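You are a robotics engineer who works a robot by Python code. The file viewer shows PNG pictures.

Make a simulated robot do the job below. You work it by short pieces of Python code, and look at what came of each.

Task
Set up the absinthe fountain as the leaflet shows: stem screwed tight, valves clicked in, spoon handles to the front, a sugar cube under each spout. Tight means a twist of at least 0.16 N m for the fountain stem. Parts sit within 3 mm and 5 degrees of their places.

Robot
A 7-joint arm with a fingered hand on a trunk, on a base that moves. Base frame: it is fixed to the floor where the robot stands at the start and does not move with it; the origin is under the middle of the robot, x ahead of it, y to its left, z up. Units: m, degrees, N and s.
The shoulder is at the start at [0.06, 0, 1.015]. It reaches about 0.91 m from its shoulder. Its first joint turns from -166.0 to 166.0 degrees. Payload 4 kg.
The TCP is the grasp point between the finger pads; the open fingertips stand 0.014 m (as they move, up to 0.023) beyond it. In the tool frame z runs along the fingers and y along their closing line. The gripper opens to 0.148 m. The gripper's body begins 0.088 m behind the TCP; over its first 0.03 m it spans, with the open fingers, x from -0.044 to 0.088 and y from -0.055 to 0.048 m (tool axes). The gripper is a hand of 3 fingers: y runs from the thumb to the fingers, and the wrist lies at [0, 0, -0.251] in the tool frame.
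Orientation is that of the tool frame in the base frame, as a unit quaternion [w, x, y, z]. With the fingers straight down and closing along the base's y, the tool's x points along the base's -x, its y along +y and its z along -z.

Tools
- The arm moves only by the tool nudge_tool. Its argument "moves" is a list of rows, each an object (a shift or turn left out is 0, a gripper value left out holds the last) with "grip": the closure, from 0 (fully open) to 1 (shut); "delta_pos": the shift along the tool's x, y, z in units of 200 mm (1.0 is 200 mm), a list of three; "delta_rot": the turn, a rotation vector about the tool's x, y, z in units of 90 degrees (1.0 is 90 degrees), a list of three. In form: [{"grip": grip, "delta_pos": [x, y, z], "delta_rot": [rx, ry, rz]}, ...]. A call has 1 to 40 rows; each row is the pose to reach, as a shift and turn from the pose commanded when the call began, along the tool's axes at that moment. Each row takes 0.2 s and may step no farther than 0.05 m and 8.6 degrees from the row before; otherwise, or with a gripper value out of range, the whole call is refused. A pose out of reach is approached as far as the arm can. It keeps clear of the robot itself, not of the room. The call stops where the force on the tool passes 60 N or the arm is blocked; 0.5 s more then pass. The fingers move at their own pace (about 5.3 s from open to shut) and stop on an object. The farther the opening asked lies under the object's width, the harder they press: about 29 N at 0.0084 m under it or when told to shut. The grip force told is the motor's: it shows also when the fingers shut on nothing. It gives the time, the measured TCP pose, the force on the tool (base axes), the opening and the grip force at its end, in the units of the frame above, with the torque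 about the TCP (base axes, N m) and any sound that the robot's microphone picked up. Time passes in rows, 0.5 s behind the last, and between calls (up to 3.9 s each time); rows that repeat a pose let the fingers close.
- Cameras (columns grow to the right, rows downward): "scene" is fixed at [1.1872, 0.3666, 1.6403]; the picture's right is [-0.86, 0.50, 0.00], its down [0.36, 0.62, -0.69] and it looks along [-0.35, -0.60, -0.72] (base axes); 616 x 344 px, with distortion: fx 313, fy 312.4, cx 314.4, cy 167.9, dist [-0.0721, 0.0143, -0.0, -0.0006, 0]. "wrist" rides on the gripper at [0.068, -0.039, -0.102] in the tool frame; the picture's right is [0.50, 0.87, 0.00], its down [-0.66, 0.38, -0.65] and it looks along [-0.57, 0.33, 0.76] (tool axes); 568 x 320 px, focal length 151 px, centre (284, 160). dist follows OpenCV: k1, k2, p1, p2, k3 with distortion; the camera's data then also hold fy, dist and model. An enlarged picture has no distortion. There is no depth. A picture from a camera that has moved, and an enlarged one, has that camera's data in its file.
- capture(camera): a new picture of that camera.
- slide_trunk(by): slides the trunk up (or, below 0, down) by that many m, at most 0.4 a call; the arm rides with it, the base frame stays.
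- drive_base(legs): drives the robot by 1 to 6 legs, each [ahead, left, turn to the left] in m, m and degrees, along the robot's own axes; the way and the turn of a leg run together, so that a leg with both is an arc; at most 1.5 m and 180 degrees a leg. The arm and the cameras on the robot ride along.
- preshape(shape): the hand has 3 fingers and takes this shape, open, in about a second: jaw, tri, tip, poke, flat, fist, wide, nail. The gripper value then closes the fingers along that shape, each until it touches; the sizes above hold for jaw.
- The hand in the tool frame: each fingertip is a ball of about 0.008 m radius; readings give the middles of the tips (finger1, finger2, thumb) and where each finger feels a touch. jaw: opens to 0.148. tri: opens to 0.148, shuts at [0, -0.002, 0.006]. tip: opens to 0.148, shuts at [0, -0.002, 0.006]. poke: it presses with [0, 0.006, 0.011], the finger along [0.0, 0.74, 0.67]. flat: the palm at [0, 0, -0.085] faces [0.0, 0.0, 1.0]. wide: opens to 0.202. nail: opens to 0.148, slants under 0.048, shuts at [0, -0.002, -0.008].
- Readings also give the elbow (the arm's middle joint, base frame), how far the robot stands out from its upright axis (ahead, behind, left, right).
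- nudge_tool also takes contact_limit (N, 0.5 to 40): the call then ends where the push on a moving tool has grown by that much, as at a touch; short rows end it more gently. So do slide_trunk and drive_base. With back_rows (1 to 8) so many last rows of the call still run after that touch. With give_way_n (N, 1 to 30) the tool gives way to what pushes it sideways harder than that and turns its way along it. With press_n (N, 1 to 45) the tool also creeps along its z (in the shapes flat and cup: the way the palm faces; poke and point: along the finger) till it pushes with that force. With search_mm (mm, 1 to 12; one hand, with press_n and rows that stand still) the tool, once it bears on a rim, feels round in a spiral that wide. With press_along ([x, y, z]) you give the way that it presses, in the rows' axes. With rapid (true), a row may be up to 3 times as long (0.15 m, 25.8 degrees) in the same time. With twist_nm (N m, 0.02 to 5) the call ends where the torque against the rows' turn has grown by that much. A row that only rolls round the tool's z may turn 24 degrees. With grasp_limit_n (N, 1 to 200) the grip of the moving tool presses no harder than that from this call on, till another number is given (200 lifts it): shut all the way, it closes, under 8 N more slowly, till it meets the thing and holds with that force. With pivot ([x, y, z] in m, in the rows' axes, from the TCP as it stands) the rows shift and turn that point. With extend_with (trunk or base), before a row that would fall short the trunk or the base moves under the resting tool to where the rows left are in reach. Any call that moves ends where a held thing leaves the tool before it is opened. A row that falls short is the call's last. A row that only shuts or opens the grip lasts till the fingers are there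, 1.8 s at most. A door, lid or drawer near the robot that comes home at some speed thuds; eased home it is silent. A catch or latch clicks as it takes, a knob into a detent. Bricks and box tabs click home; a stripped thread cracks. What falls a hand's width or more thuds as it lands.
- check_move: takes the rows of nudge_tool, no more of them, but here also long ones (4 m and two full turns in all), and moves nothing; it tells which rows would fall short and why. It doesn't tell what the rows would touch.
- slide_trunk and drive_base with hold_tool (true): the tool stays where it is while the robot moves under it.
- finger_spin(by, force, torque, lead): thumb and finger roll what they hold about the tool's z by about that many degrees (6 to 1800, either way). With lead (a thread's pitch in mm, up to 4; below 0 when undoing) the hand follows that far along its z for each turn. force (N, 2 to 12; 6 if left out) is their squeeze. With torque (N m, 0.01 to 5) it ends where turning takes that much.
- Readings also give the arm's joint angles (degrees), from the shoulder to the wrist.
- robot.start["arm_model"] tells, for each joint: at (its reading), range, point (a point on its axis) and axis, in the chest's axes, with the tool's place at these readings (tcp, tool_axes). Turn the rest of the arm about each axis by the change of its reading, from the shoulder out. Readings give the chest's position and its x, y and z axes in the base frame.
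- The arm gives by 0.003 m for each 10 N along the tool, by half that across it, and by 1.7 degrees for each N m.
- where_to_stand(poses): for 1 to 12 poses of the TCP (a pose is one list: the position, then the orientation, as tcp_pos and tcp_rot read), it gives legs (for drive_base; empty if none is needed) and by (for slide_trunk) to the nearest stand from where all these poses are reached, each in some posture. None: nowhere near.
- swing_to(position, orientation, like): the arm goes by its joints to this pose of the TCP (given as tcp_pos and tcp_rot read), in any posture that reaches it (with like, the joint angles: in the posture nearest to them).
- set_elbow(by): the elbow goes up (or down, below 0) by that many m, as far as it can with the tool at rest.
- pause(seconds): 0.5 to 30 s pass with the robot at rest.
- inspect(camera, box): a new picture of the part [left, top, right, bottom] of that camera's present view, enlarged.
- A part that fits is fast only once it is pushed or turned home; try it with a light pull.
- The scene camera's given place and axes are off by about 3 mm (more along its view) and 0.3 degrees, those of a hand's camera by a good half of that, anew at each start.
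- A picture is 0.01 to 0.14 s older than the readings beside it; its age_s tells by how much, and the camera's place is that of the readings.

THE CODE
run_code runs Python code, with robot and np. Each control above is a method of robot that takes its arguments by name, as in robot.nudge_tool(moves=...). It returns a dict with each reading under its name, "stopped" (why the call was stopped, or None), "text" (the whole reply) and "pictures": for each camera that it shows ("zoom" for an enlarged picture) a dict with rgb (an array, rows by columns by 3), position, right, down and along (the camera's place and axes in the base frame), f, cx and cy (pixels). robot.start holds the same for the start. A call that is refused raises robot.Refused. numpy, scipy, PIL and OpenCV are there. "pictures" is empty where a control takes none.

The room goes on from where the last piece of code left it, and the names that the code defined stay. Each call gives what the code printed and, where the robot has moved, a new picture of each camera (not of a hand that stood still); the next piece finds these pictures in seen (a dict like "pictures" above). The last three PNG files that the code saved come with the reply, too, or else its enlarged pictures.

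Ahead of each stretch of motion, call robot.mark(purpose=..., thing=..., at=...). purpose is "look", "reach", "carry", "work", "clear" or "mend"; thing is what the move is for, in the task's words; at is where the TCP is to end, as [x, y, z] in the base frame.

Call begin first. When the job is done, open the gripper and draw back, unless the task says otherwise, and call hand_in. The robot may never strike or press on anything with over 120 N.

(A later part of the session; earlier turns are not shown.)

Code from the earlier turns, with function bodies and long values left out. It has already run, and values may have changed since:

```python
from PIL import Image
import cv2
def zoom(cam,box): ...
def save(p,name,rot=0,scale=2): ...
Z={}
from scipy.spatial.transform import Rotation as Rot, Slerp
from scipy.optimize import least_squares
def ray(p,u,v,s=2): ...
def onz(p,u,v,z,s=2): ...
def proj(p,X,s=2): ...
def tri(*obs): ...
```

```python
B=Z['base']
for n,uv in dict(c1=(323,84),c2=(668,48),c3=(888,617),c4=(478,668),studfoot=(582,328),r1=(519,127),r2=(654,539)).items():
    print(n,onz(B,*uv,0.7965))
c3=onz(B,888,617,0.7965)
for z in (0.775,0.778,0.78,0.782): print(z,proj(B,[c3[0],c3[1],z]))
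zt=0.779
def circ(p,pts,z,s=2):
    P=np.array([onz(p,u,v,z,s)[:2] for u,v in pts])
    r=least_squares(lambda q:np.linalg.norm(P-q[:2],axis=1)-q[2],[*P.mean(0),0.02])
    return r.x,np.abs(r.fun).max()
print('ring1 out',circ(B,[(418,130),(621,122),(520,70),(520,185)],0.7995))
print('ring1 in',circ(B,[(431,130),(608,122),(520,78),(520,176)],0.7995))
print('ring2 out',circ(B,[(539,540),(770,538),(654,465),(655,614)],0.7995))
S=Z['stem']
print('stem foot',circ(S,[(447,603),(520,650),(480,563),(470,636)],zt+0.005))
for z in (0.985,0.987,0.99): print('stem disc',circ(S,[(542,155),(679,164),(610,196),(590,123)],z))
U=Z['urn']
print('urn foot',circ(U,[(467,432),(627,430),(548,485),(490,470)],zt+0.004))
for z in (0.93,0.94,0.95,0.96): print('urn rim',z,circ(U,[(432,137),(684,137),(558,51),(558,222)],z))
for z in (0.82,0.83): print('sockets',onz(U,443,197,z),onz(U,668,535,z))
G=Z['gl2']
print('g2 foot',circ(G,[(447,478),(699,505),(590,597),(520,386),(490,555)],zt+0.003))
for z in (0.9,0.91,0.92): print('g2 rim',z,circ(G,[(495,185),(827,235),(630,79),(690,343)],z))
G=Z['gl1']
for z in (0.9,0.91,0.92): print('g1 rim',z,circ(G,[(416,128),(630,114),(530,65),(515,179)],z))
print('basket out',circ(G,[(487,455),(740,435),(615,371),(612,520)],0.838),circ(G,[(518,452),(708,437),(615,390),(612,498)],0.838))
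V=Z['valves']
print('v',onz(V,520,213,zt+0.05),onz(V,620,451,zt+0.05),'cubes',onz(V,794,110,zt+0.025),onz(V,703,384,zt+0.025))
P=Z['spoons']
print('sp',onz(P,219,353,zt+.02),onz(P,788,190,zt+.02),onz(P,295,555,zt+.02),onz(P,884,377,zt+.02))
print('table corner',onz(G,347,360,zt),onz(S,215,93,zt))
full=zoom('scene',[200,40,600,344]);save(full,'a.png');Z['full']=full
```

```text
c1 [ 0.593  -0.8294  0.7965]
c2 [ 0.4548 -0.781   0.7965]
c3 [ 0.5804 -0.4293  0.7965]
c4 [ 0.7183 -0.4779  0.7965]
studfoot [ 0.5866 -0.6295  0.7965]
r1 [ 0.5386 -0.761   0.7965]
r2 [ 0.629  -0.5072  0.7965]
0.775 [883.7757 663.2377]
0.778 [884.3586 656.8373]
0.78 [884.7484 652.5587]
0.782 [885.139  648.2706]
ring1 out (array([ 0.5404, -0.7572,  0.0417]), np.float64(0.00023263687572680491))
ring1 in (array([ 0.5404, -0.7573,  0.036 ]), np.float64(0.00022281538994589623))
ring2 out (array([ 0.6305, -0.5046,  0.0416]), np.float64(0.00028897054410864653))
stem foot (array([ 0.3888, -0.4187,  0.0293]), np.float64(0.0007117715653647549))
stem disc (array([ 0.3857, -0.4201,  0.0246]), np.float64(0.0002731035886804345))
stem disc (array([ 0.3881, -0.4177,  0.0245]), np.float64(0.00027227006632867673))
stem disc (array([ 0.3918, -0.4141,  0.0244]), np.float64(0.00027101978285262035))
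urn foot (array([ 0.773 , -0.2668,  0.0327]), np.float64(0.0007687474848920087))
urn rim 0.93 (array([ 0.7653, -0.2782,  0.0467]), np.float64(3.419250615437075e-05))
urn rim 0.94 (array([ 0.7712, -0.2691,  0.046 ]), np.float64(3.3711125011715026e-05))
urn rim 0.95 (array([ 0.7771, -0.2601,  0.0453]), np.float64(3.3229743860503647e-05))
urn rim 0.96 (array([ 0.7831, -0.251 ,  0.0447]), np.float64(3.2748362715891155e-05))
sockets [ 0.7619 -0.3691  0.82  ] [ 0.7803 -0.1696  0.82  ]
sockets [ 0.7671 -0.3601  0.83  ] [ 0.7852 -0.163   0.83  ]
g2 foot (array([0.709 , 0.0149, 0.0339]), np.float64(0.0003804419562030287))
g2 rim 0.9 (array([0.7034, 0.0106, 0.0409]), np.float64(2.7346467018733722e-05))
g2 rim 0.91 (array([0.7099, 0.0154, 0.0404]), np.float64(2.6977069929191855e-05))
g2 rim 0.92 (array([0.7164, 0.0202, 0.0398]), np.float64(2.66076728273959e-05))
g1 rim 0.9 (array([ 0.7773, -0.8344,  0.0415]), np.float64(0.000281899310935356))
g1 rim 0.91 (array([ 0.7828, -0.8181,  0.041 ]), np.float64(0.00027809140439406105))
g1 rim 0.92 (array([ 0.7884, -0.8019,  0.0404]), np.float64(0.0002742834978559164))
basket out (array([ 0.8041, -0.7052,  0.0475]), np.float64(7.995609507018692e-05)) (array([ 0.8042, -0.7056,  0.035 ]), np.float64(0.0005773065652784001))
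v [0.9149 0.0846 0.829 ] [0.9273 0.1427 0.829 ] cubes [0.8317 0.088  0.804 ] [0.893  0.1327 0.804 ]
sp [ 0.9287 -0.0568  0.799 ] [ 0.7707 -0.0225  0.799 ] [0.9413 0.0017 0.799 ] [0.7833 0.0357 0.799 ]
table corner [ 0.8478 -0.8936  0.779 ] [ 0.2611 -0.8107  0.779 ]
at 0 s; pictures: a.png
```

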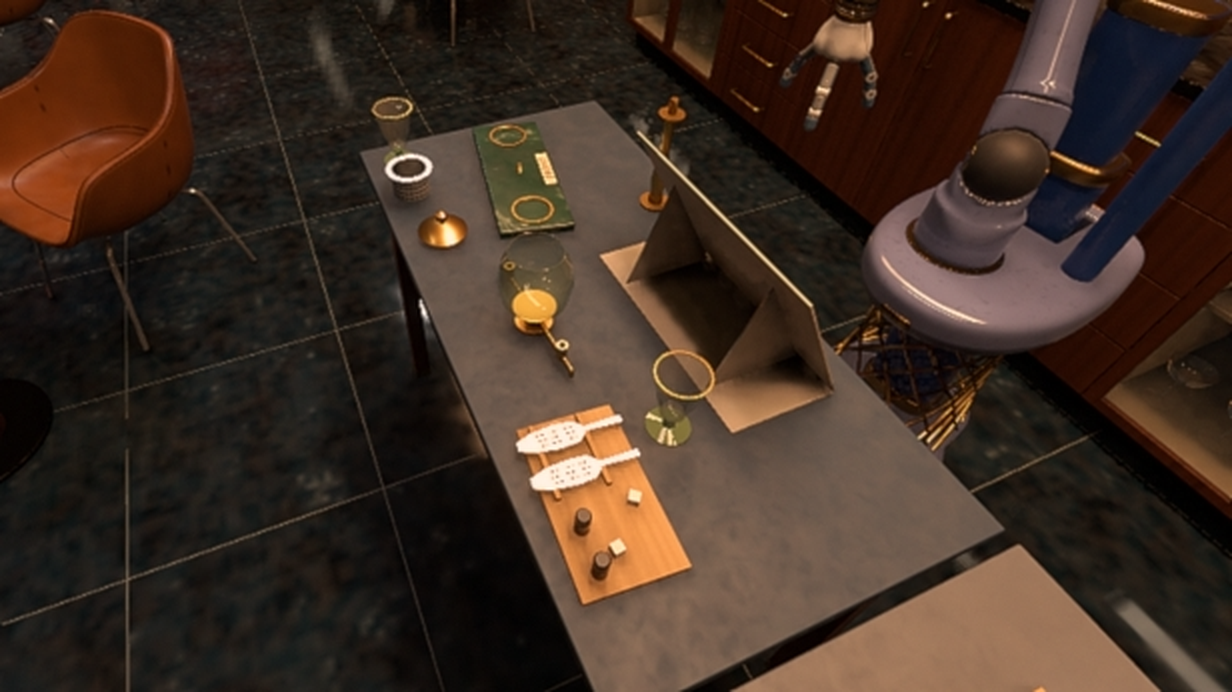

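```python
F=Z['full'];zt=0.778
for n,uv in dict(tFR=(594,100),tBR=(361,152),tFL=(1003,528),tB=(594,690),t2=(1020,545),t2b=(1150,690),lb1=(600,256),lb2=(733,431),lb3=(831,394)).items(): print(n,onz(F,*uv,zt))
for z in (0.98,1.0,1.02,1.04): print('leaf top',z,onz(F,640,133,z),onz(F,812,305,z))
for uv in [(632,30),(700,93),(830,225),(1232,460),(1140,375)]: print('counter foot',onz(F,*uv,0.0))
print('leg',onz(F,421,372,0))
a=zoom('scene',[400,0,616,260]);save(a,'a.png');Z['rob']=a
a=zoom('wrist',[0,0,568,320]);save(a,'b.png');Z['w0']=a
a=zoom('scene',[415,30,518,100]);save(a,'c.png');Z['hand0']=a
```

```text
tFR [ 0.2594 -0.8156  0.778 ]
tBR [ 0.8446 -0.8947  0.778 ]
tFL [0.4208 0.3637 0.778 ]
tB [1.0058 0.2451 0.778 ]
t2 [0.4233 0.3889 0.778 ]
t2b [0.4565 0.5636 0.778 ]
lb1 [ 0.5777 -0.3435  0.778 ]
lb2 [0.6287 0.0698 0.778 ]
lb3 [0.4487 0.0969 0.778 ]
leaf top 0.98 [ 0.4709 -0.4043  0.98  ] [0.5288 0.046  0.98  ]
leaf top 1.0 [ 0.4926 -0.3809  1.    ] [0.5488 0.0557 1.    ]
leaf top 1.02 [ 0.5143 -0.3576  1.02  ] [0.5687 0.0654 1.02  ]
leaf top 1.04 [ 0.536  -0.3342  1.04  ] [0.5887 0.0751 1.04  ]
counter foot [-1.1871 -2.385   0.    ]
counter foot [-1.0562 -1.6793  0.    ]
counter foot [-0.8268 -0.6869  0.    ]
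counter foot [-0.9995  0.5604  0.    ]
counter foot [-1.0904  0.2787  0.    ]
leg [ 0.8063 -0.8346  0.    ]
at 0 s; pictures: a.png, b.png, c.png
```

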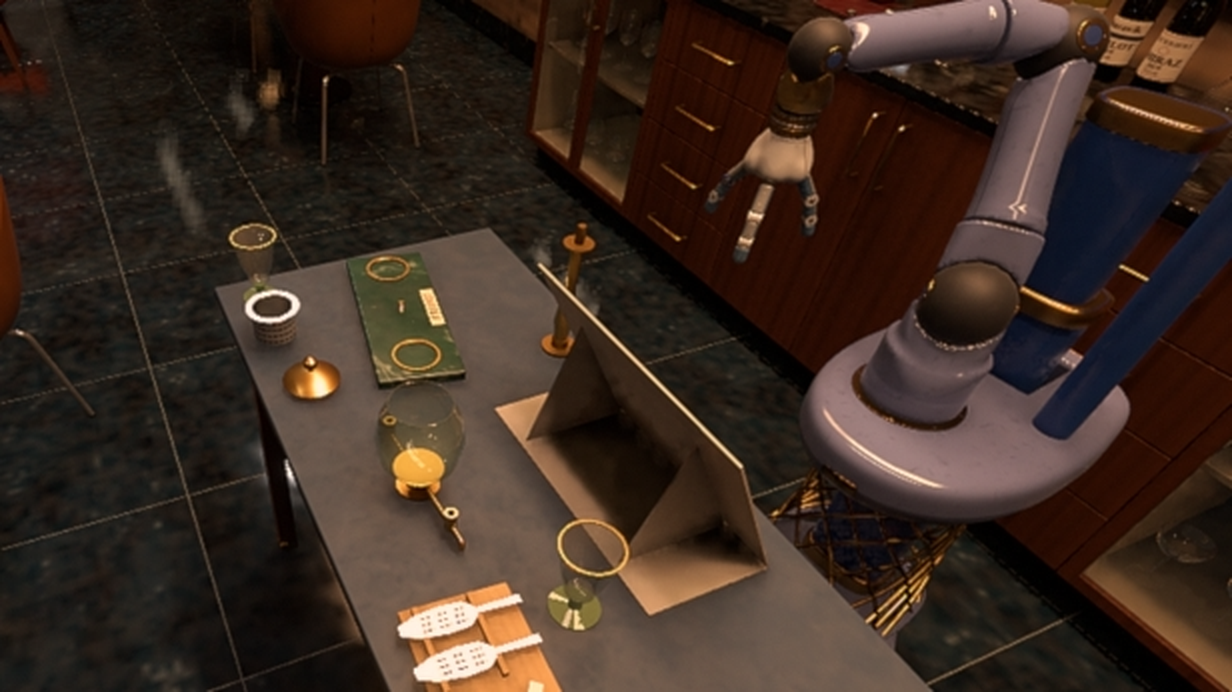

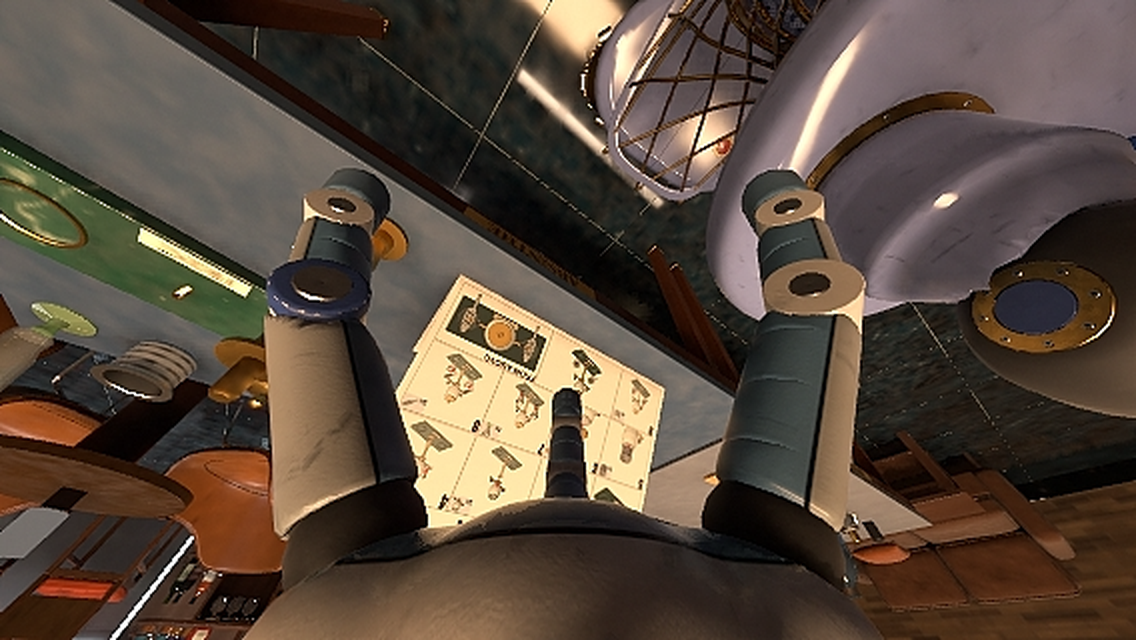

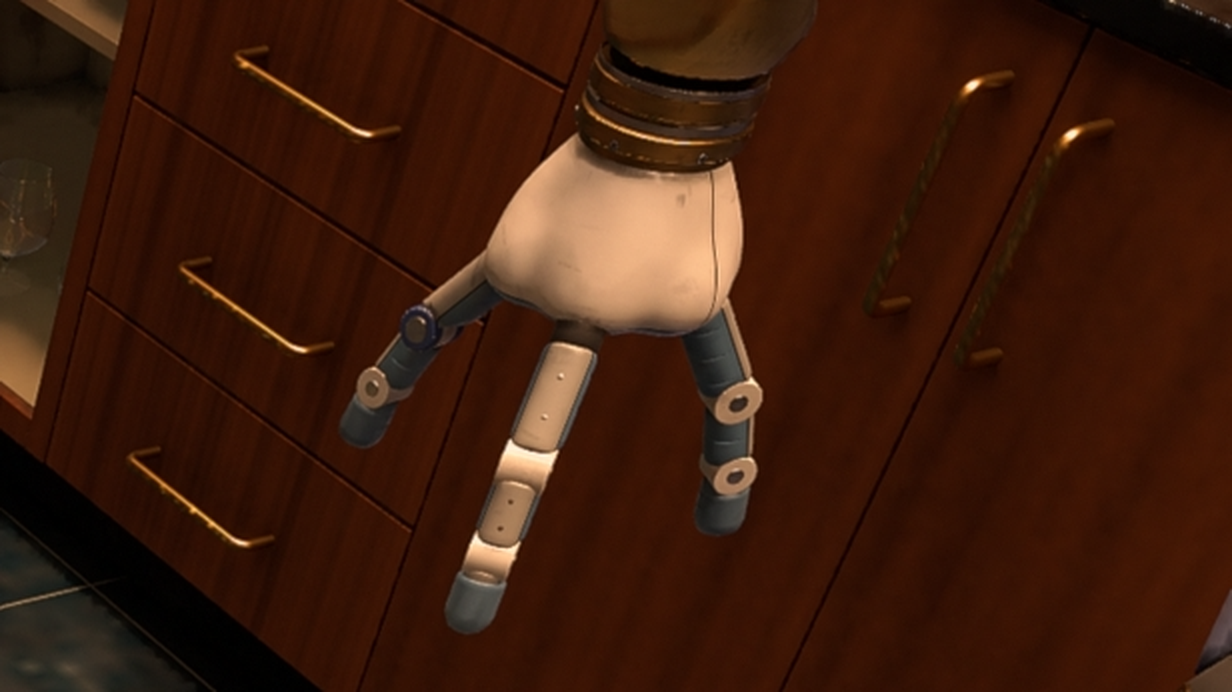

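```python
Rb=Z['rob'];W=Z['w0']
for z in (0.76,0.79,0.82):
    print('z',z)
    print(np.array([onz(Rb,*uv,z)[:2] for uv in [(860,338),(820,370),(801,420),(815,462),(860,500),(930,521),(1010,512),(1080,478),(1130,415)]]).T)
    print(np.array([onz(W,*uv,z)[:2] for uv in [(812,0),(760,85),(720,175),(706,240),(725,295),(760,318)]]).T)
for z in (0.1,0.2,0.3): print('base',z,np.array([onz(W,*uv,z)[:2] for uv in [(650,0),(600,45),(583,80),(605,150),(650,198),(700,197)]]).T)
a=zoom('wrist',[270,0,450,130]);save(a,'a.png');Z['wb']=a
a=zoom('scene',[440,130,616,260]);save(a,'b.png');Z['rob2']=a
def pose(p,R): 
    q=R.as_quat(); return [*map(float,p),float(q[3]),*map(float,q[:3])]
Rdown=Rot.from_quat([0,1,0,0])
for nm,p in dict(stem=[0.388,-0.42,1.0],stud=[0.586,-0.631,1.05],urn=[0.773,-0.267,0.88],valve=[0.927,0.143,0.82],basket=[0.804,-0.707,0.83],top=[0.586,-0.631,1.27]).items():
    print(nm,robot.where_to_stand(poses=[pose(p,Rdown)])['text'])
```

```text
z 0.76
[[-0.125   0.0139  0.1463  0.2046  0.2109  0.1575  0.0406 -0.1173 -0.3332]
 [-0.1784 -0.1545 -0.0854 -0.0105  0.075   0.1519  0.2003  0.2148  0.1789]]
[[-0.0187  0.042   0.1203  0.1871  0.238   0.2417]
 [-0.1419 -0.1309 -0.0999 -0.0521  0.0425  0.1294]]
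z 0.79
[[-0.0803  0.0539  0.1818  0.2381  0.2442  0.1926  0.0797 -0.0729 -0.2814]
 [-0.1598 -0.1368 -0.07    0.0023  0.0849  0.1592  0.206   0.2199  0.1853]]
[[-0.0077  0.0482  0.1203  0.1818  0.2286  0.2321]
 [-0.1548 -0.1447 -0.1162 -0.0722  0.0149  0.0949]]
z 0.82
[[-0.0356  0.0939  0.2172  0.2716  0.2775  0.2277  0.1188 -0.0284 -0.2295]
 [-0.1413 -0.119  -0.0546  0.0152  0.0949  0.1666  0.2116  0.2251  0.1917]]
[[ 0.0033  0.0544  0.1203  0.1765  0.2193  0.2225]
 [-0.1678 -0.1586 -0.1325 -0.0923 -0.0127  0.0604]]
base 0.1 [[-0.0687  0.0563  0.1371  0.246   0.2891  0.2027]
 [-0.1891 -0.2475 -0.2481 -0.1015  0.1114  0.2546]]
base 0.2 [[-0.0505  0.0624  0.1355  0.2339  0.2728  0.1947]
 [-0.2003 -0.2531 -0.2537 -0.1211  0.0712  0.2007]]
base 0.3 [[-0.0323  0.0686  0.1338  0.2218  0.2565  0.1868]
 [-0.2115 -0.2587 -0.2592 -0.1408  0.0311  0.1467]]
stem legs: [[0.0, -0.075, 0.0]]
by: 0.0
stud legs: [[0.15, -0.3, 0.0]]
by: 0.1
urn legs: [[0.225, -0.075, 0.0]]
by: 0.1
valve legs: [[0.375, 0.0, 0.0]]
by: -0.2
basket legs: [[0.3, -0.45, 0.0]]
by: -0.2
top legs: [[0.15, -0.45, 0.0]]
by: 0.1
at 0 s; pictures: scene, wrist, a.png, b.png
```

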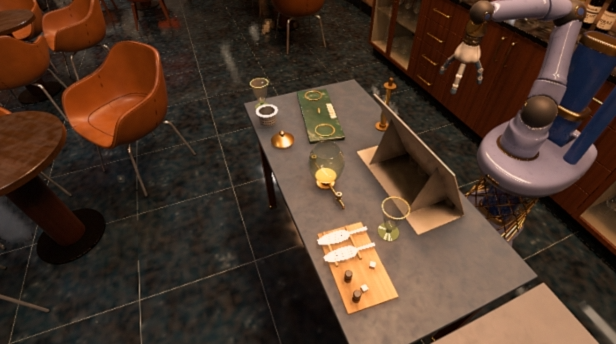

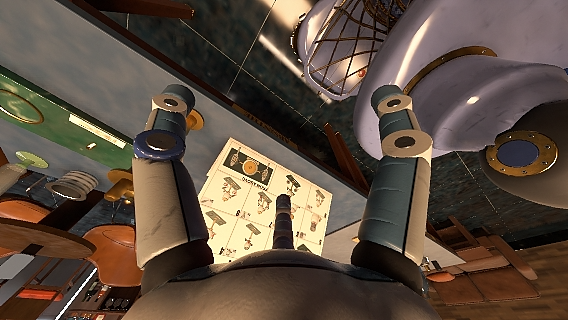

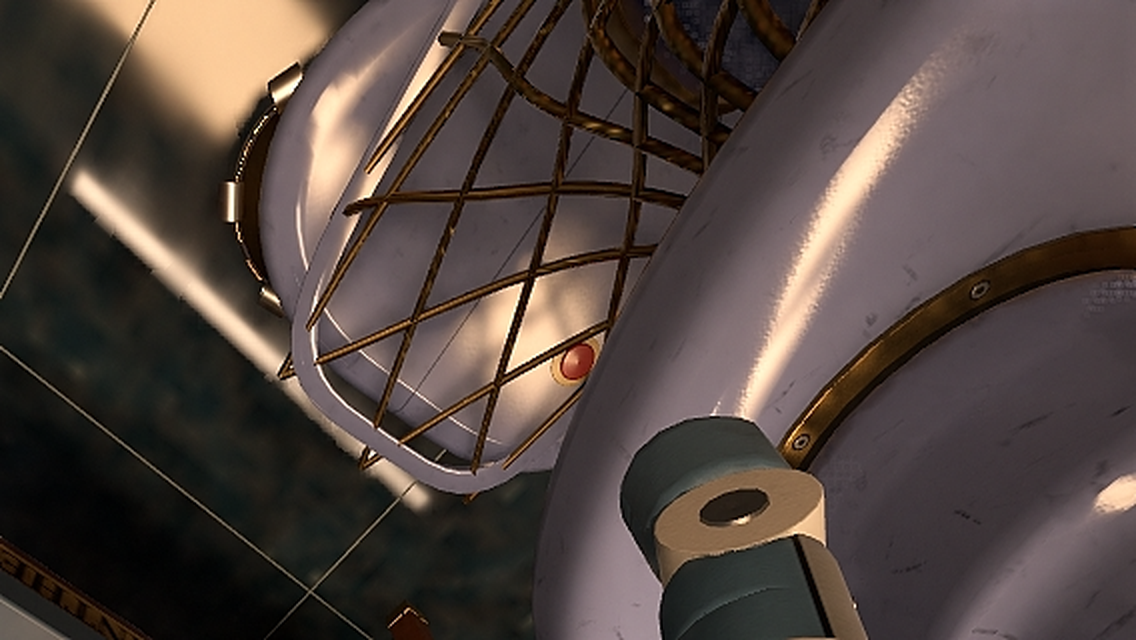

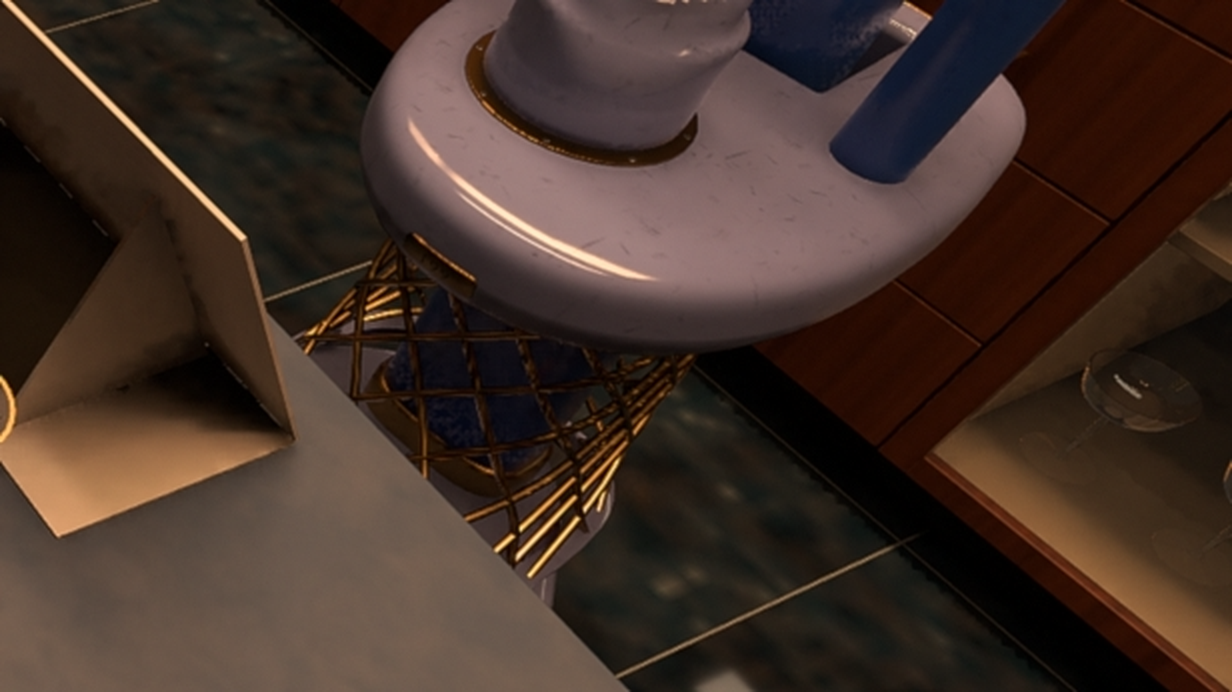

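```python
th=np.radians(7.8);O=np.array([0.2594,-0.8156]);eu=np.array([np.cos(th),-np.sin(th)]);ev=np.array([np.sin(th),np.cos(th)])
def uv_(p): p=np.asarray(p)[:2]-O; return np.array([p@eu,p@ev])
def xy_(u,v): return O+u*eu+v*ev
a=zoom('wrist',[305,105,400,200]);save(a,'a.png');Z['legL']=a
a=zoom('wrist',[110,0,230,70]);save(a,'b.png');Z['legR']=a
a=zoom('scene',[0,0,400,344]);save(a,'c.png');Z['room']=a
for uv in [(655,250),(678,266),(385,20)]: 
    p=onz(W,*uv,0);print(p,uv_(p))
AM=robot.start['arm_model']
q0=np.array(AM['at']);PT=np.array(AM['point']);AX=np.array(AM['axis']);AX/=np.linalg.norm(AX,axis=1)[:,None];RG=np.array(AM['range'])
def fk(q):
    R=np.eye(3);t=np.zeros(3);pts=[]
    for i in range(7):
        pts.append(R@PT[i]+t)
        Ri=Rot.from_rotvec(AX[i]*np.radians(q[i]-q0[i])).as_matrix()
        t=R@(PT[i]-Ri@PT[i])+t;R=R@Ri
    return R@np.array(AM['tcp'])+t,R@np.array(AM['tool_axes']).T,np.array(pts)
for e in (2,10,15,20,30,40,50,60):
    q=q0.copy();q[3]=e;p,R,pts=fk(q);print(e,np.linalg.norm(pts[5]-pts[1]))
print(fk(np.zeros(7)))
```

```text
[0.4592 0.3074 0.    ] [0.0456 1.1397]
[0.4683 0.4435 0.    ] [0.0361 1.2758]
[ 0.2966 -0.7682  0.    ] [0.0304 0.052 ]
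2 0.6612632997789876
10 0.6639364005780711
15 0.6639653135222444
20 0.662730823021601
30 0.656483445779346
40 0.6452418725901651
50 0.6290917676696758
60 0.6081562138016797
(array([0.0601, 0.0001, 0.911 ]), array([[ 0.0002, -1.    ,  0.    ],
       [ 1.    ,  0.0002,  0.    ],
       [-0.    ,  0.    ,  1.    ]]), array([[ 0.0601,  0.    , -0.1617],
       [ 0.0601,  0.    ,  0.0002],
       [ 0.0601,  0.    ,  0.1012],
       [ 0.0966,  0.0001,  0.3368],
       [ 0.0601,  0.    ,  0.4403],
       [ 0.0601,  0.0001,  0.6603],
       [ 0.0601,  0.0001,  0.7303]]))
at 0 s; pictures: a.png, b.png, c.png
```

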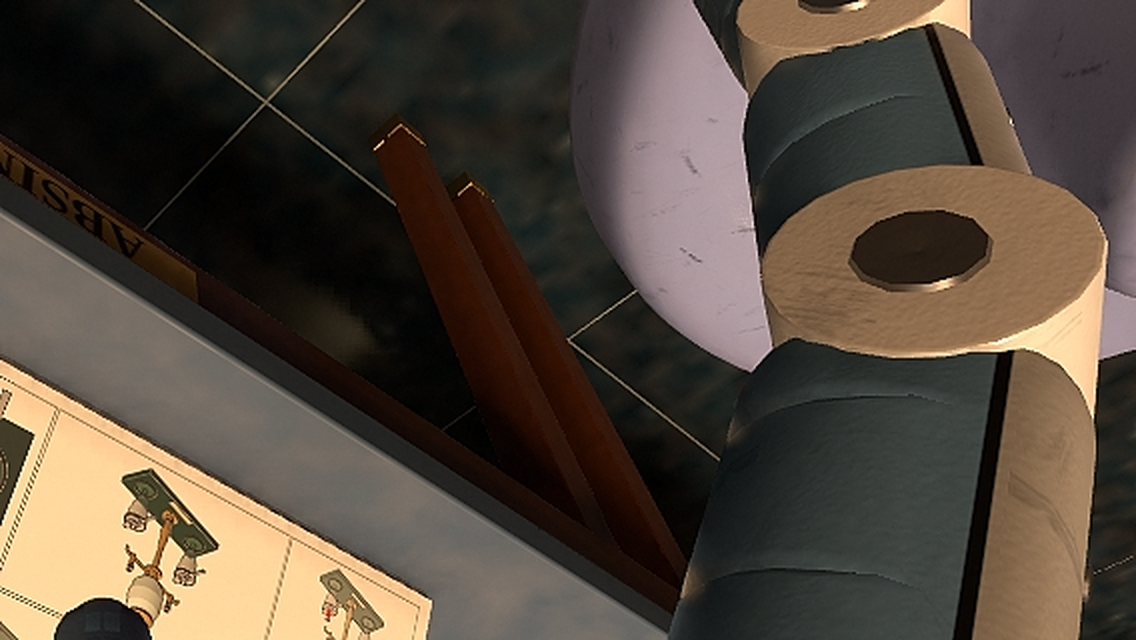

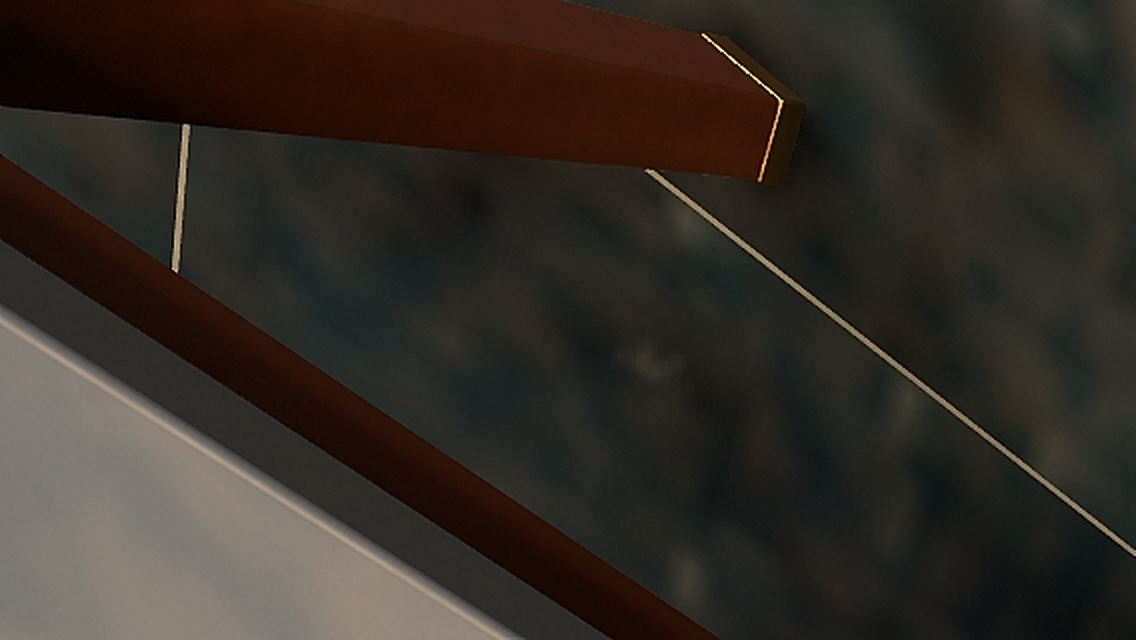

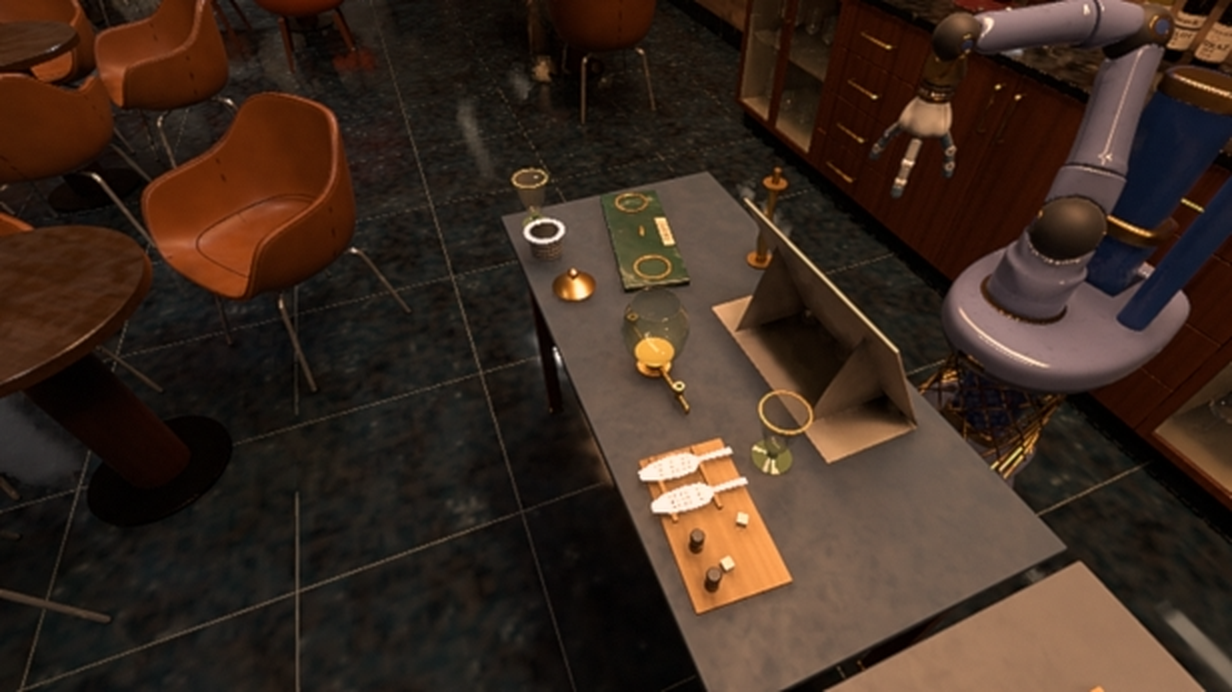

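```python
Rm=Z['room']
for n,uv,z in [('chair leg',(409,311),0),('chair leg',(315,391),0),('chair leg',(230,343),0),('seat',(352,245),0.45),('back',(335,110),0.8),('rtable',(152,272),0.75),('rtable',(100,350),0.75),('rbase',(232,440),0),('leg',(110,620),0)]:
    p=onz(Rm,*uv,z);print(n,p,uv_(p))
for uv in [(370,138),(397,114),(422,137),(467,172)]: print('legL',uv_(onz(Z['legL'],*uv,0)))
for uv in [(725,37),(806,104),(785,184)]: print('legR',uv_(onz(Z['legR'],*uv,0)))
for z in (0.06,0.1,0.15,0.25,0.35):
    print(z,np.array([onz(Z['wb'],*uv,z)[:2] for uv in [(300,65),(222,200),(275,312),(292,330),(305,400),(380,460),(460,493)]]).T)
print('leaflet',onz(W,461,276,0.78),onz(W,665,388,0.78),uv_(onz(W,461,276,0.78)),uv_(onz(W,665,388,0.78)))
print(uv_([0,0]))
```

```text
chair leg [ 1.1125 -1.5937  0.    ] [ 0.9508 -0.6551]
chair leg [ 1.5184 -1.3453 -0.    ] [ 1.3192 -0.3539]
chair leg [ 1.7626 -1.762   0.    ] [ 1.6178 -0.7336]
seat [ 1.2115 -1.4738  0.45  ] [ 1.0326 -0.5229]
back [ 1.1007 -1.6976  0.8   ] [ 0.9532 -0.7597]
rtable [ 1.6405 -1.1401  0.75  ] [ 1.4124 -0.1341]
rtable [ 1.7356 -0.9024  0.75  ] [1.4743 0.1143]
rbase [ 1.7952 -1.2637  0.    ] [ 1.5824 -0.2355]
leg [ 2.127  -0.7965  0.    ] [1.8477 0.2724]
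legL [0.0708 1.1141]
legL [0.0287 1.116 ]
legL [0.0306 1.1637]
legL [0.0283 1.2464]
legR [0.0245 0.0231]
legR [0.0241 0.0686]
legR [0.0673 0.0693]
0.06 [[ 0.0101  0.145   0.2051  0.2104  0.2675  0.2775  0.2558]
 [-0.2403 -0.2531 -0.1399 -0.1107 -0.05    0.0844  0.2122]]
0.1 [[ 0.0142  0.1441  0.2019  0.207   0.262   0.2717  0.2508]
 [-0.2427 -0.255  -0.146  -0.1179 -0.0595  0.0699  0.193 ]]
0.15 [[ 0.0193  0.143   0.198   0.2028  0.2552  0.2644  0.2445]
 [-0.2458 -0.2575 -0.1537 -0.127  -0.0714  0.0518  0.1689]]
0.25 [[ 0.0295  0.1407  0.1901  0.1945  0.2415  0.2498  0.2319]
 [-0.2518 -0.2623 -0.1691 -0.145  -0.0951  0.0157  0.1209]]
0.35 [[ 0.0397  0.1383  0.1822  0.1861  0.2278  0.2352  0.2193]
 [-0.2579 -0.2672 -0.1845 -0.1631 -0.1188 -0.0205  0.0729]]
leaflet [ 0.3924 -0.3199  0.78  ] [0.4452 0.0998 0.78  ] [0.0645 0.5091] [0.0598 0.9321]
[-0.3677  0.7728]
at 0 s; pictures: none, as the robot has not moved
```

```python
LAST=dict(robot.start)
def Rq(q): return Rot.from_quat([q[1],q[2],q[3],q[0]])
def cur(): return np.array(LAST['tcp_pos']),Rq(LAST['tcp_rot'])
def upd(r,verbose=True):
    global LAST
    LAST={**LAST,**r}
    if verbose:
        print('\n'.join(l for l in r['text'].split('\n') if not l.startswith(('chest axes','elbow'))))
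    return r
robot.mark(purpose='reach',thing='fountain stem',at=[0.388,-0.42,1.005])
r=upd(robot.slide_trunk(by=0.138))
a=zoom('wrist',[190,125,350,235]);save(a,'a.png',200)
```

```text
time_s: 2.2
tcp_pos: [0.189, -0.2677, 1.1745]
tcp_rot: [0.0, 0.0, 1.0, 0.0]
force: [-0.7, 0.6, 0.9]
torque: [-0.05, 0.0, 0.0]
grip_width: 0.1479
grip_force: 0.1
shape: jaw
fingertips: [[0.0708, 0.0419, 0.006], [-0.071, 0.0405, 0.0062], [-0.0001, -0.0813, 0.0059]]
joint angles: [-28.9, -40.4, -61.1, 118.0, -34.6, 85.4, -112.0]
trunk travel left (down, up): [-0.588, 0.002]
robot x, y, heading: [-0.0018, 0.0011, -0.1]
stands out: [0.272, 0.285, 0.312, 0.359]
chest position: [-0.0001, -0.0002, 1.1532]
at 2 s; pictures: scene, wrist, a.png
```

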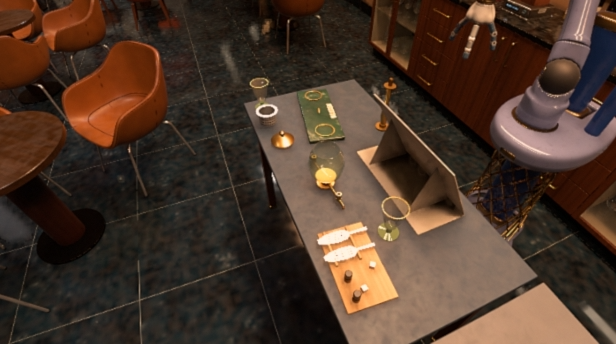

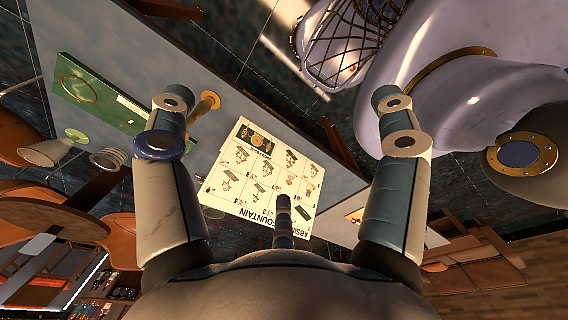

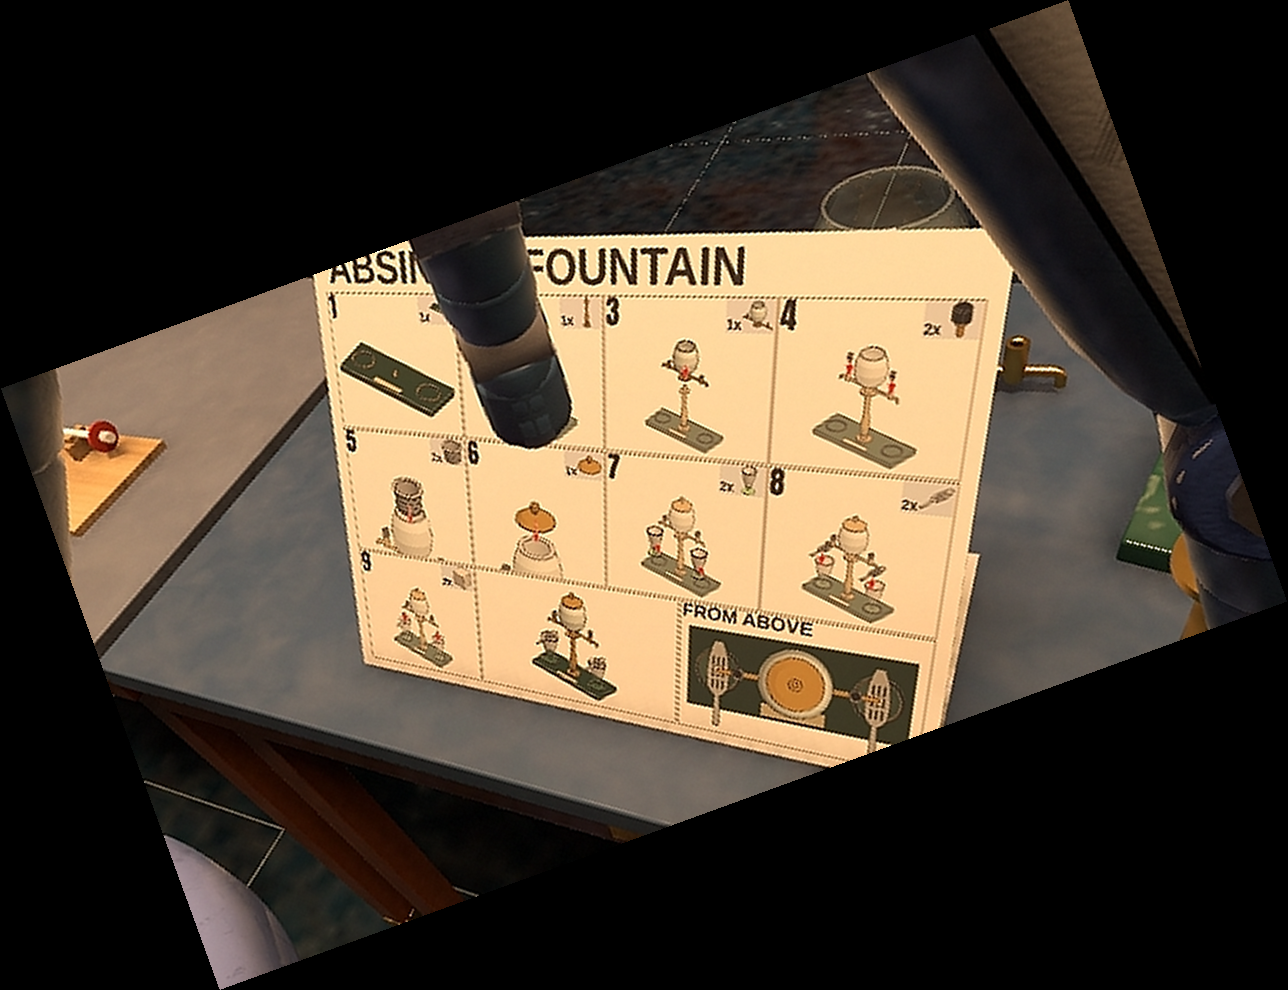

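```python
a=zoom('scene',[440,100,616,260]);save(a,'a.png');Z['rob3']=a
a=zoom('wrist',[195,165,290,218]);save(a,'b.png',200)
a=zoom('wrist',[215,112,310,165]);Z['above']=a
# rectify leaflet
A0=np.r_[xy_(0.0598,0.9321),0.78];A1=np.r_[xy_(0.0645,0.5091),0.78]
ex=(A1-A0)/np.linalg.norm(A1-A0);ey=np.r_[eu*np.sin(np.radians(30)),np.cos(np.radians(30))]
def rect(p,o,ex,ey,xr,yr,res):
    xs=np.arange(xr[0],xr[1],res)+res/2;ys=np.arange(yr[1],yr[0],-res)-res/2
    X=o+xs[None,:,None]*ex+ys[:,None,None]*ey
    m=proj(p,X,1).astype(np.float32)-0.5
    return cv2.remap(p['rgb'],m[...,0],m[...,1],cv2.INTER_CUBIC)
Image.fromarray(rect(a,A0,ex,ey,(0.24,0.43),(0,0.105),0.00015)).save('c.png')
Z['w1a']=zoom('wrist',[45,50,170,140]);Z['w1b']=zoom('wrist',[90,80,185,133]);Z['w1c']=zoom('wrist',[10,120,135,190]);Z['w1d']=zoom('wrist',[160,80,255,133])
```

```text
at 2 s; pictures: a.png, b.png, c.png
```

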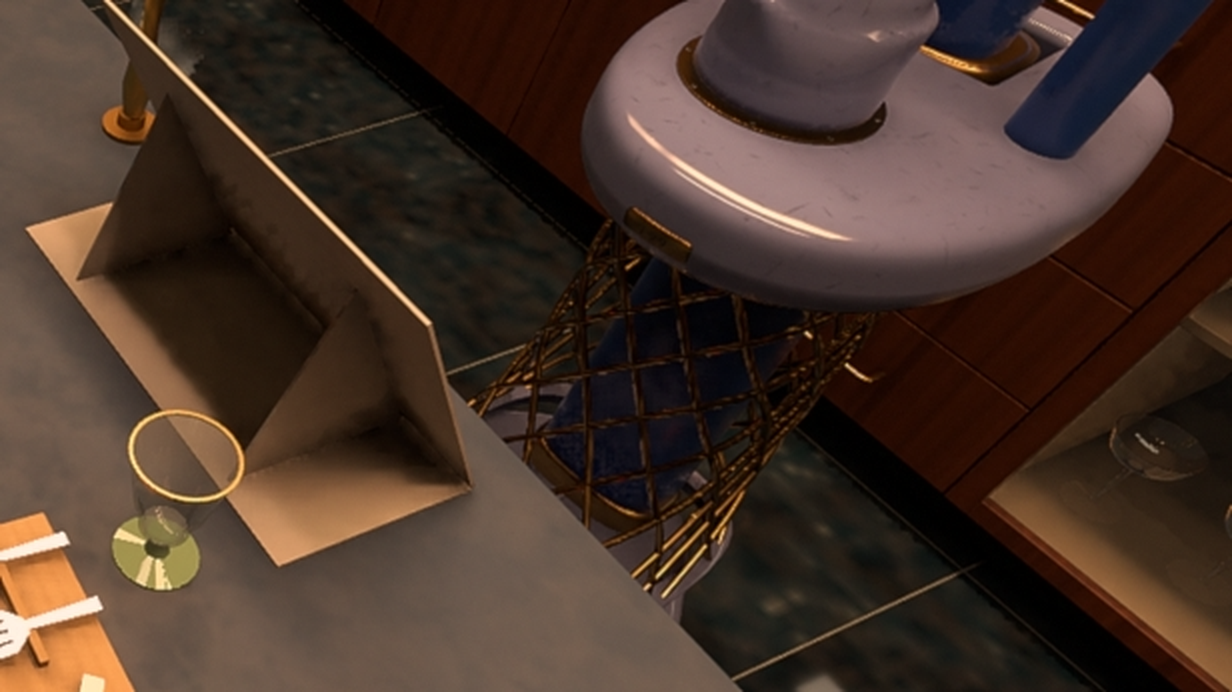

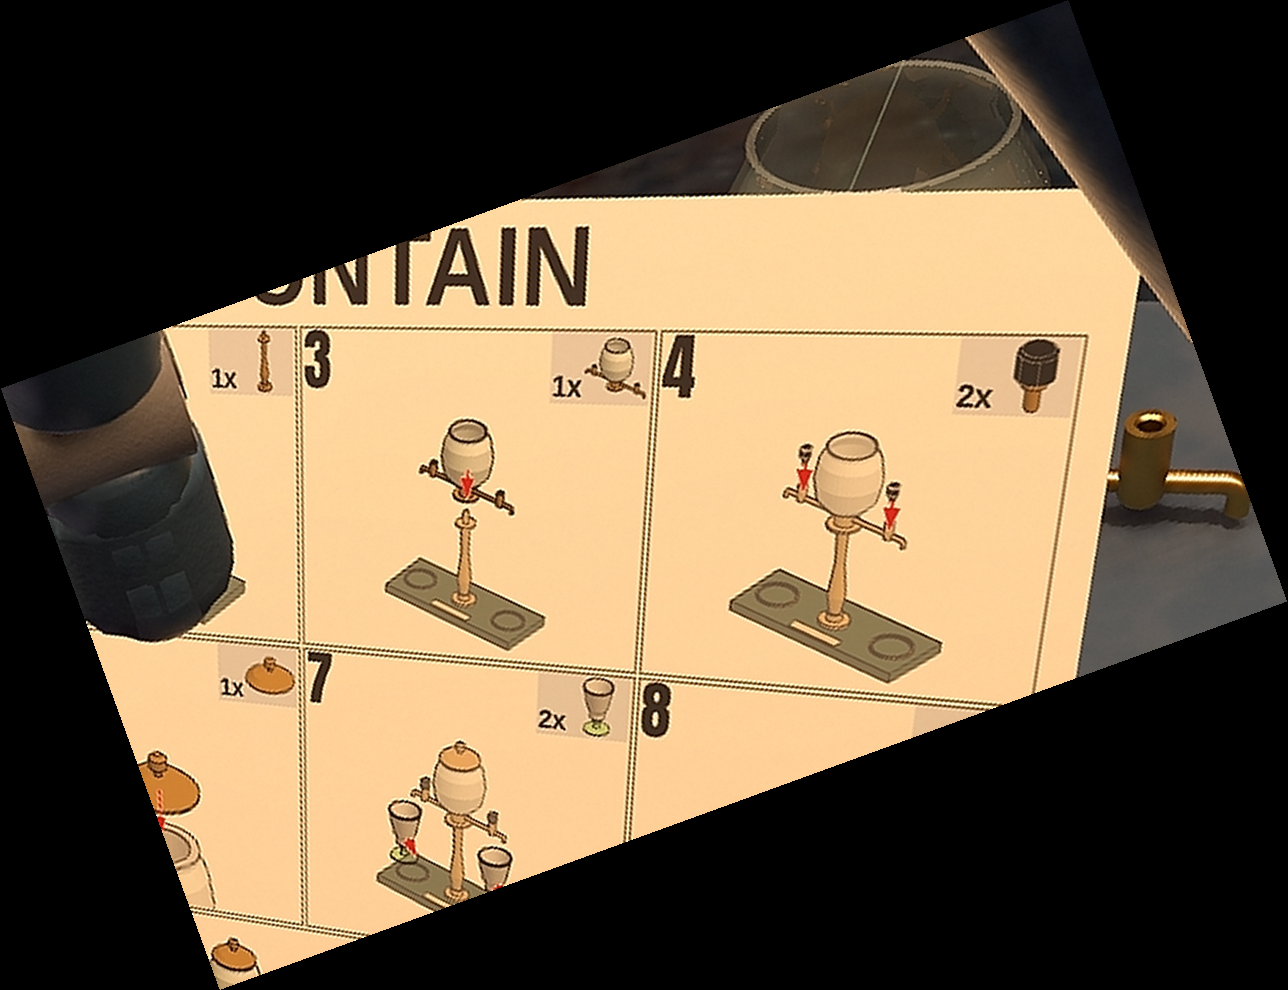

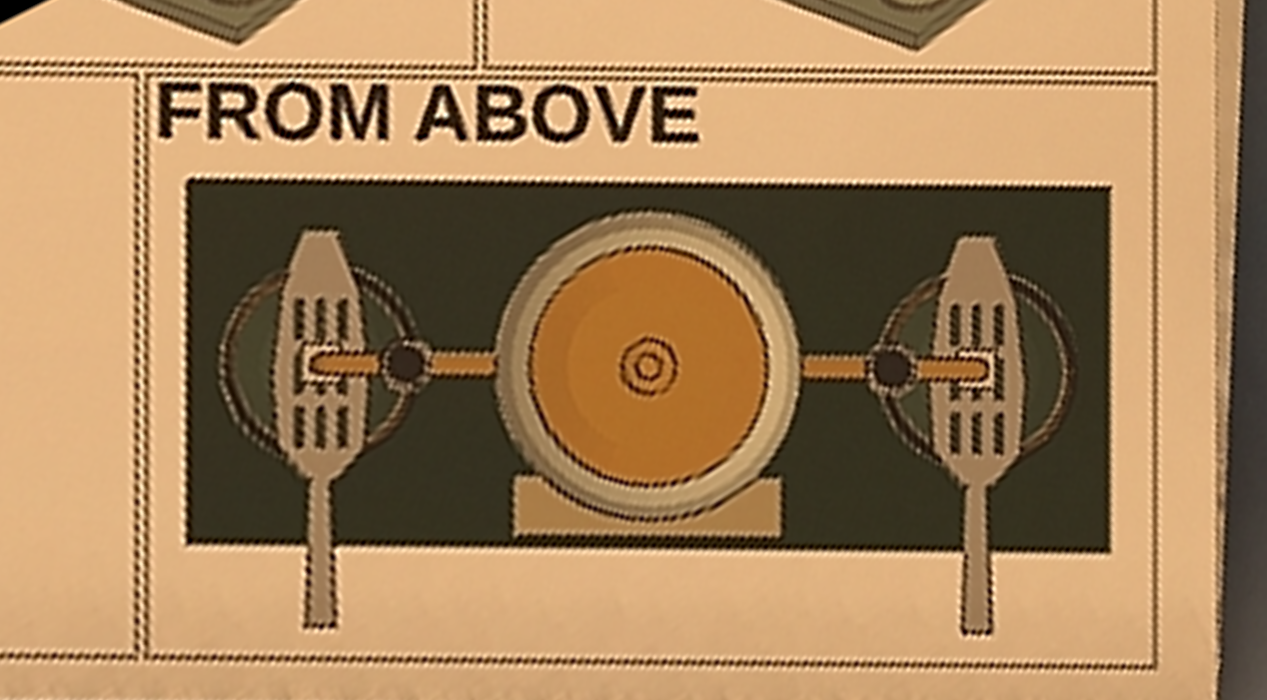

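```python
def Rz(a): return Rot.from_euler('z',a,degrees=True)
def down(yaw): return Rz(yaw)*Rdown
def gw(w): return float(np.clip(1-w/0.148,0,1))
GR=[0.0]
def plan(wps,start=None,v=0.04,w=7.5,blend=0.05,ease=3):
    """wps: list of (pos,Rot or None,grip or None). Returns smooth list of (pos,Rot,grip)."""
    p0,R0=start or cur()
    P=[p0];RR=[R0];G=[GR[0]]
    for p,R,g in wps:
        P.append(np.array(p,float));RR.append(RR[-1] if R is None else R);G.append(G[-1] if g is None else g)
    P=np.array(P);n=len(P)-1
    c=[max(np.linalg.norm(P[i+1]-P[i])/v,np.degrees((RR[i].inv()*RR[i+1]).magnitude())/w,1e-3) for i in range(n)]
    T=np.r_[0,np.cumsum(c)];sl=Slerp(T,Rot.concatenate(RR))
    def lin(t): return np.array([np.interp(t,T,P[:,k]) for k in range(3)])
    def at(t):
        for i in range(1,n):
            la=np.linalg.norm(P[i]-P[i-1]);lb=np.linalg.norm(P[i+1]-P[i])
            fa=min(0.5,blend/max(la,1e-6));fb=min(0.5,blend/max(lb,1e-6))
            ta=T[i]-fa*c[i-1];tb=T[i]+fb*c[i]
            if ta<=t<=tb:
                s=0.5*(t-ta)/(T[i]-ta) if t<T[i] else 0.5+0.5*(t-T[i])/(tb-T[i])
                return (1-s)**2*lin(ta)+2*s*(1-s)*P[i]+s*s*lin(tb)
        return lin(t)
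    N=1
    while True:
        k=np.arange(N);sp=np.minimum(1,np.minimum(k+1,N-k)/(ease+0.0))
        if sp.sum()>=T[-1]: break
        N+=1
    ts=np.clip(np.cumsum(sp)/sp.sum()*T[-1],0,T[-1])
    return [(at(t),sl(t),G[min(n,int(np.searchsorted(T,t-1e-9)))]) for t in ts]
def rows(path,start=None):
    p0,R0=start or cur()
    return [dict(grip=float(g),delta_pos=[float(x) for x in R0.inv().apply(p-p0)/0.2],delta_rot=[float(x) for x in (R0.inv()*R).as_rotvec(degrees=True)/90]) for p,R,g in path]
def brief(r):
    keys=('time_s','tcp_pos','force','torque','grip_width','grip_force','joint angles')
    print({k:r.get(k) for k in keys},'STOP:',r.get('stopped'))
    R=Rq(r['tcp_rot']);print('  z axis',R.apply([0,0,1]),'yaw',round(yawof(R),2),'chest z',r['chest position'][2])
    for l in r['text'].split('\n'):
        if not l.startswith(keys+('tcp_rot','shape','elbow','trunk','robot x','stands','chest')): print('  ',l)
def yawof(R): x=R.apply([-1,0,0]);return float(np.degrees(np.arctan2(x[1],x[0])))
def send(rw,**kw):
    r=robot.nudge_tool(moves=rw,**kw);upd(r,False);GR[0]=rw[-1].get('grip',GR[0]);brief(r);return r
def go(wps,v=0.04,w=7.5,blend=0.05,ease=3,hold=0,check=True,**kw):
    path=plan(wps,v=v,w=w,blend=blend,ease=ease);path+= [path[-1]]*hold
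    assert len(path)<=40,len(path)
    rw=rows(path)
    if check:
        c=robot.check_move(moves=rw)
        if 'short' in c['text'] and not OKTXT(c['text']): print('CHECK:',c['text']);raise RuntimeError('falls short')
    return send(rw,**kw)
def chk(wps,**k):
    path=plan(wps,**k);c=robot.check_move(moves=rows(path));print(len(path),'rows:',c['text']);return path
def chest(): return np.array(LAST['chest position']),np.array(LAST['chest axes']).T
def ik(p,R,q,ch=None):
    cp,cR=ch or chest();pl=cR.T@(p-cp);Rl=cR.T@R.as_matrix();q=np.array(q,float)
    def f(x):
        a,b,_=fk(x);return np.r_[(a-pl)*1000,Rot.from_matrix(b@Rl.T).as_rotvec()*300,(x-q)*0.05]
    s=least_squares(f,np.clip(q,RG[:,0]+.01,RG[:,1]-.01),bounds=(RG[:,0],RG[:,1]));return s.x,np.linalg.norm(s.fun[:6])
def simq(path,q=None,ch=None,every=2):
    q=np.array(LAST['joint angles']) if q is None else q
    for i,(p,R,g) in enumerate(path):
        if i%every==0 or i==len(path)-1: q,e=ik(p,R,q,ch)
    return q,e
path=chk([([0.388,-0.420,1.065],down(30),gw(0.06))]);print(simq(path))
save(Z['w1b'],'a.png');save(Z['w1d'],'b.png');save(Z['w1a'],'c.png')
```

```text
9 rows: every row is in reach
fingertips at the last pose, as now bent (base frame): [[0.307, -0.42, 1.059], [0.43, -0.349, 1.059], [0.43, -0.491, 1.059]]
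(array([ -88.3295,  -59.7816, -100.9905,   78.6497,  -58.2043,   86.4107, -137.0117]), np.float64(0.017047530356748705))
at 2 s; pictures: scene, wrist, a.png, b.png, c.png
```

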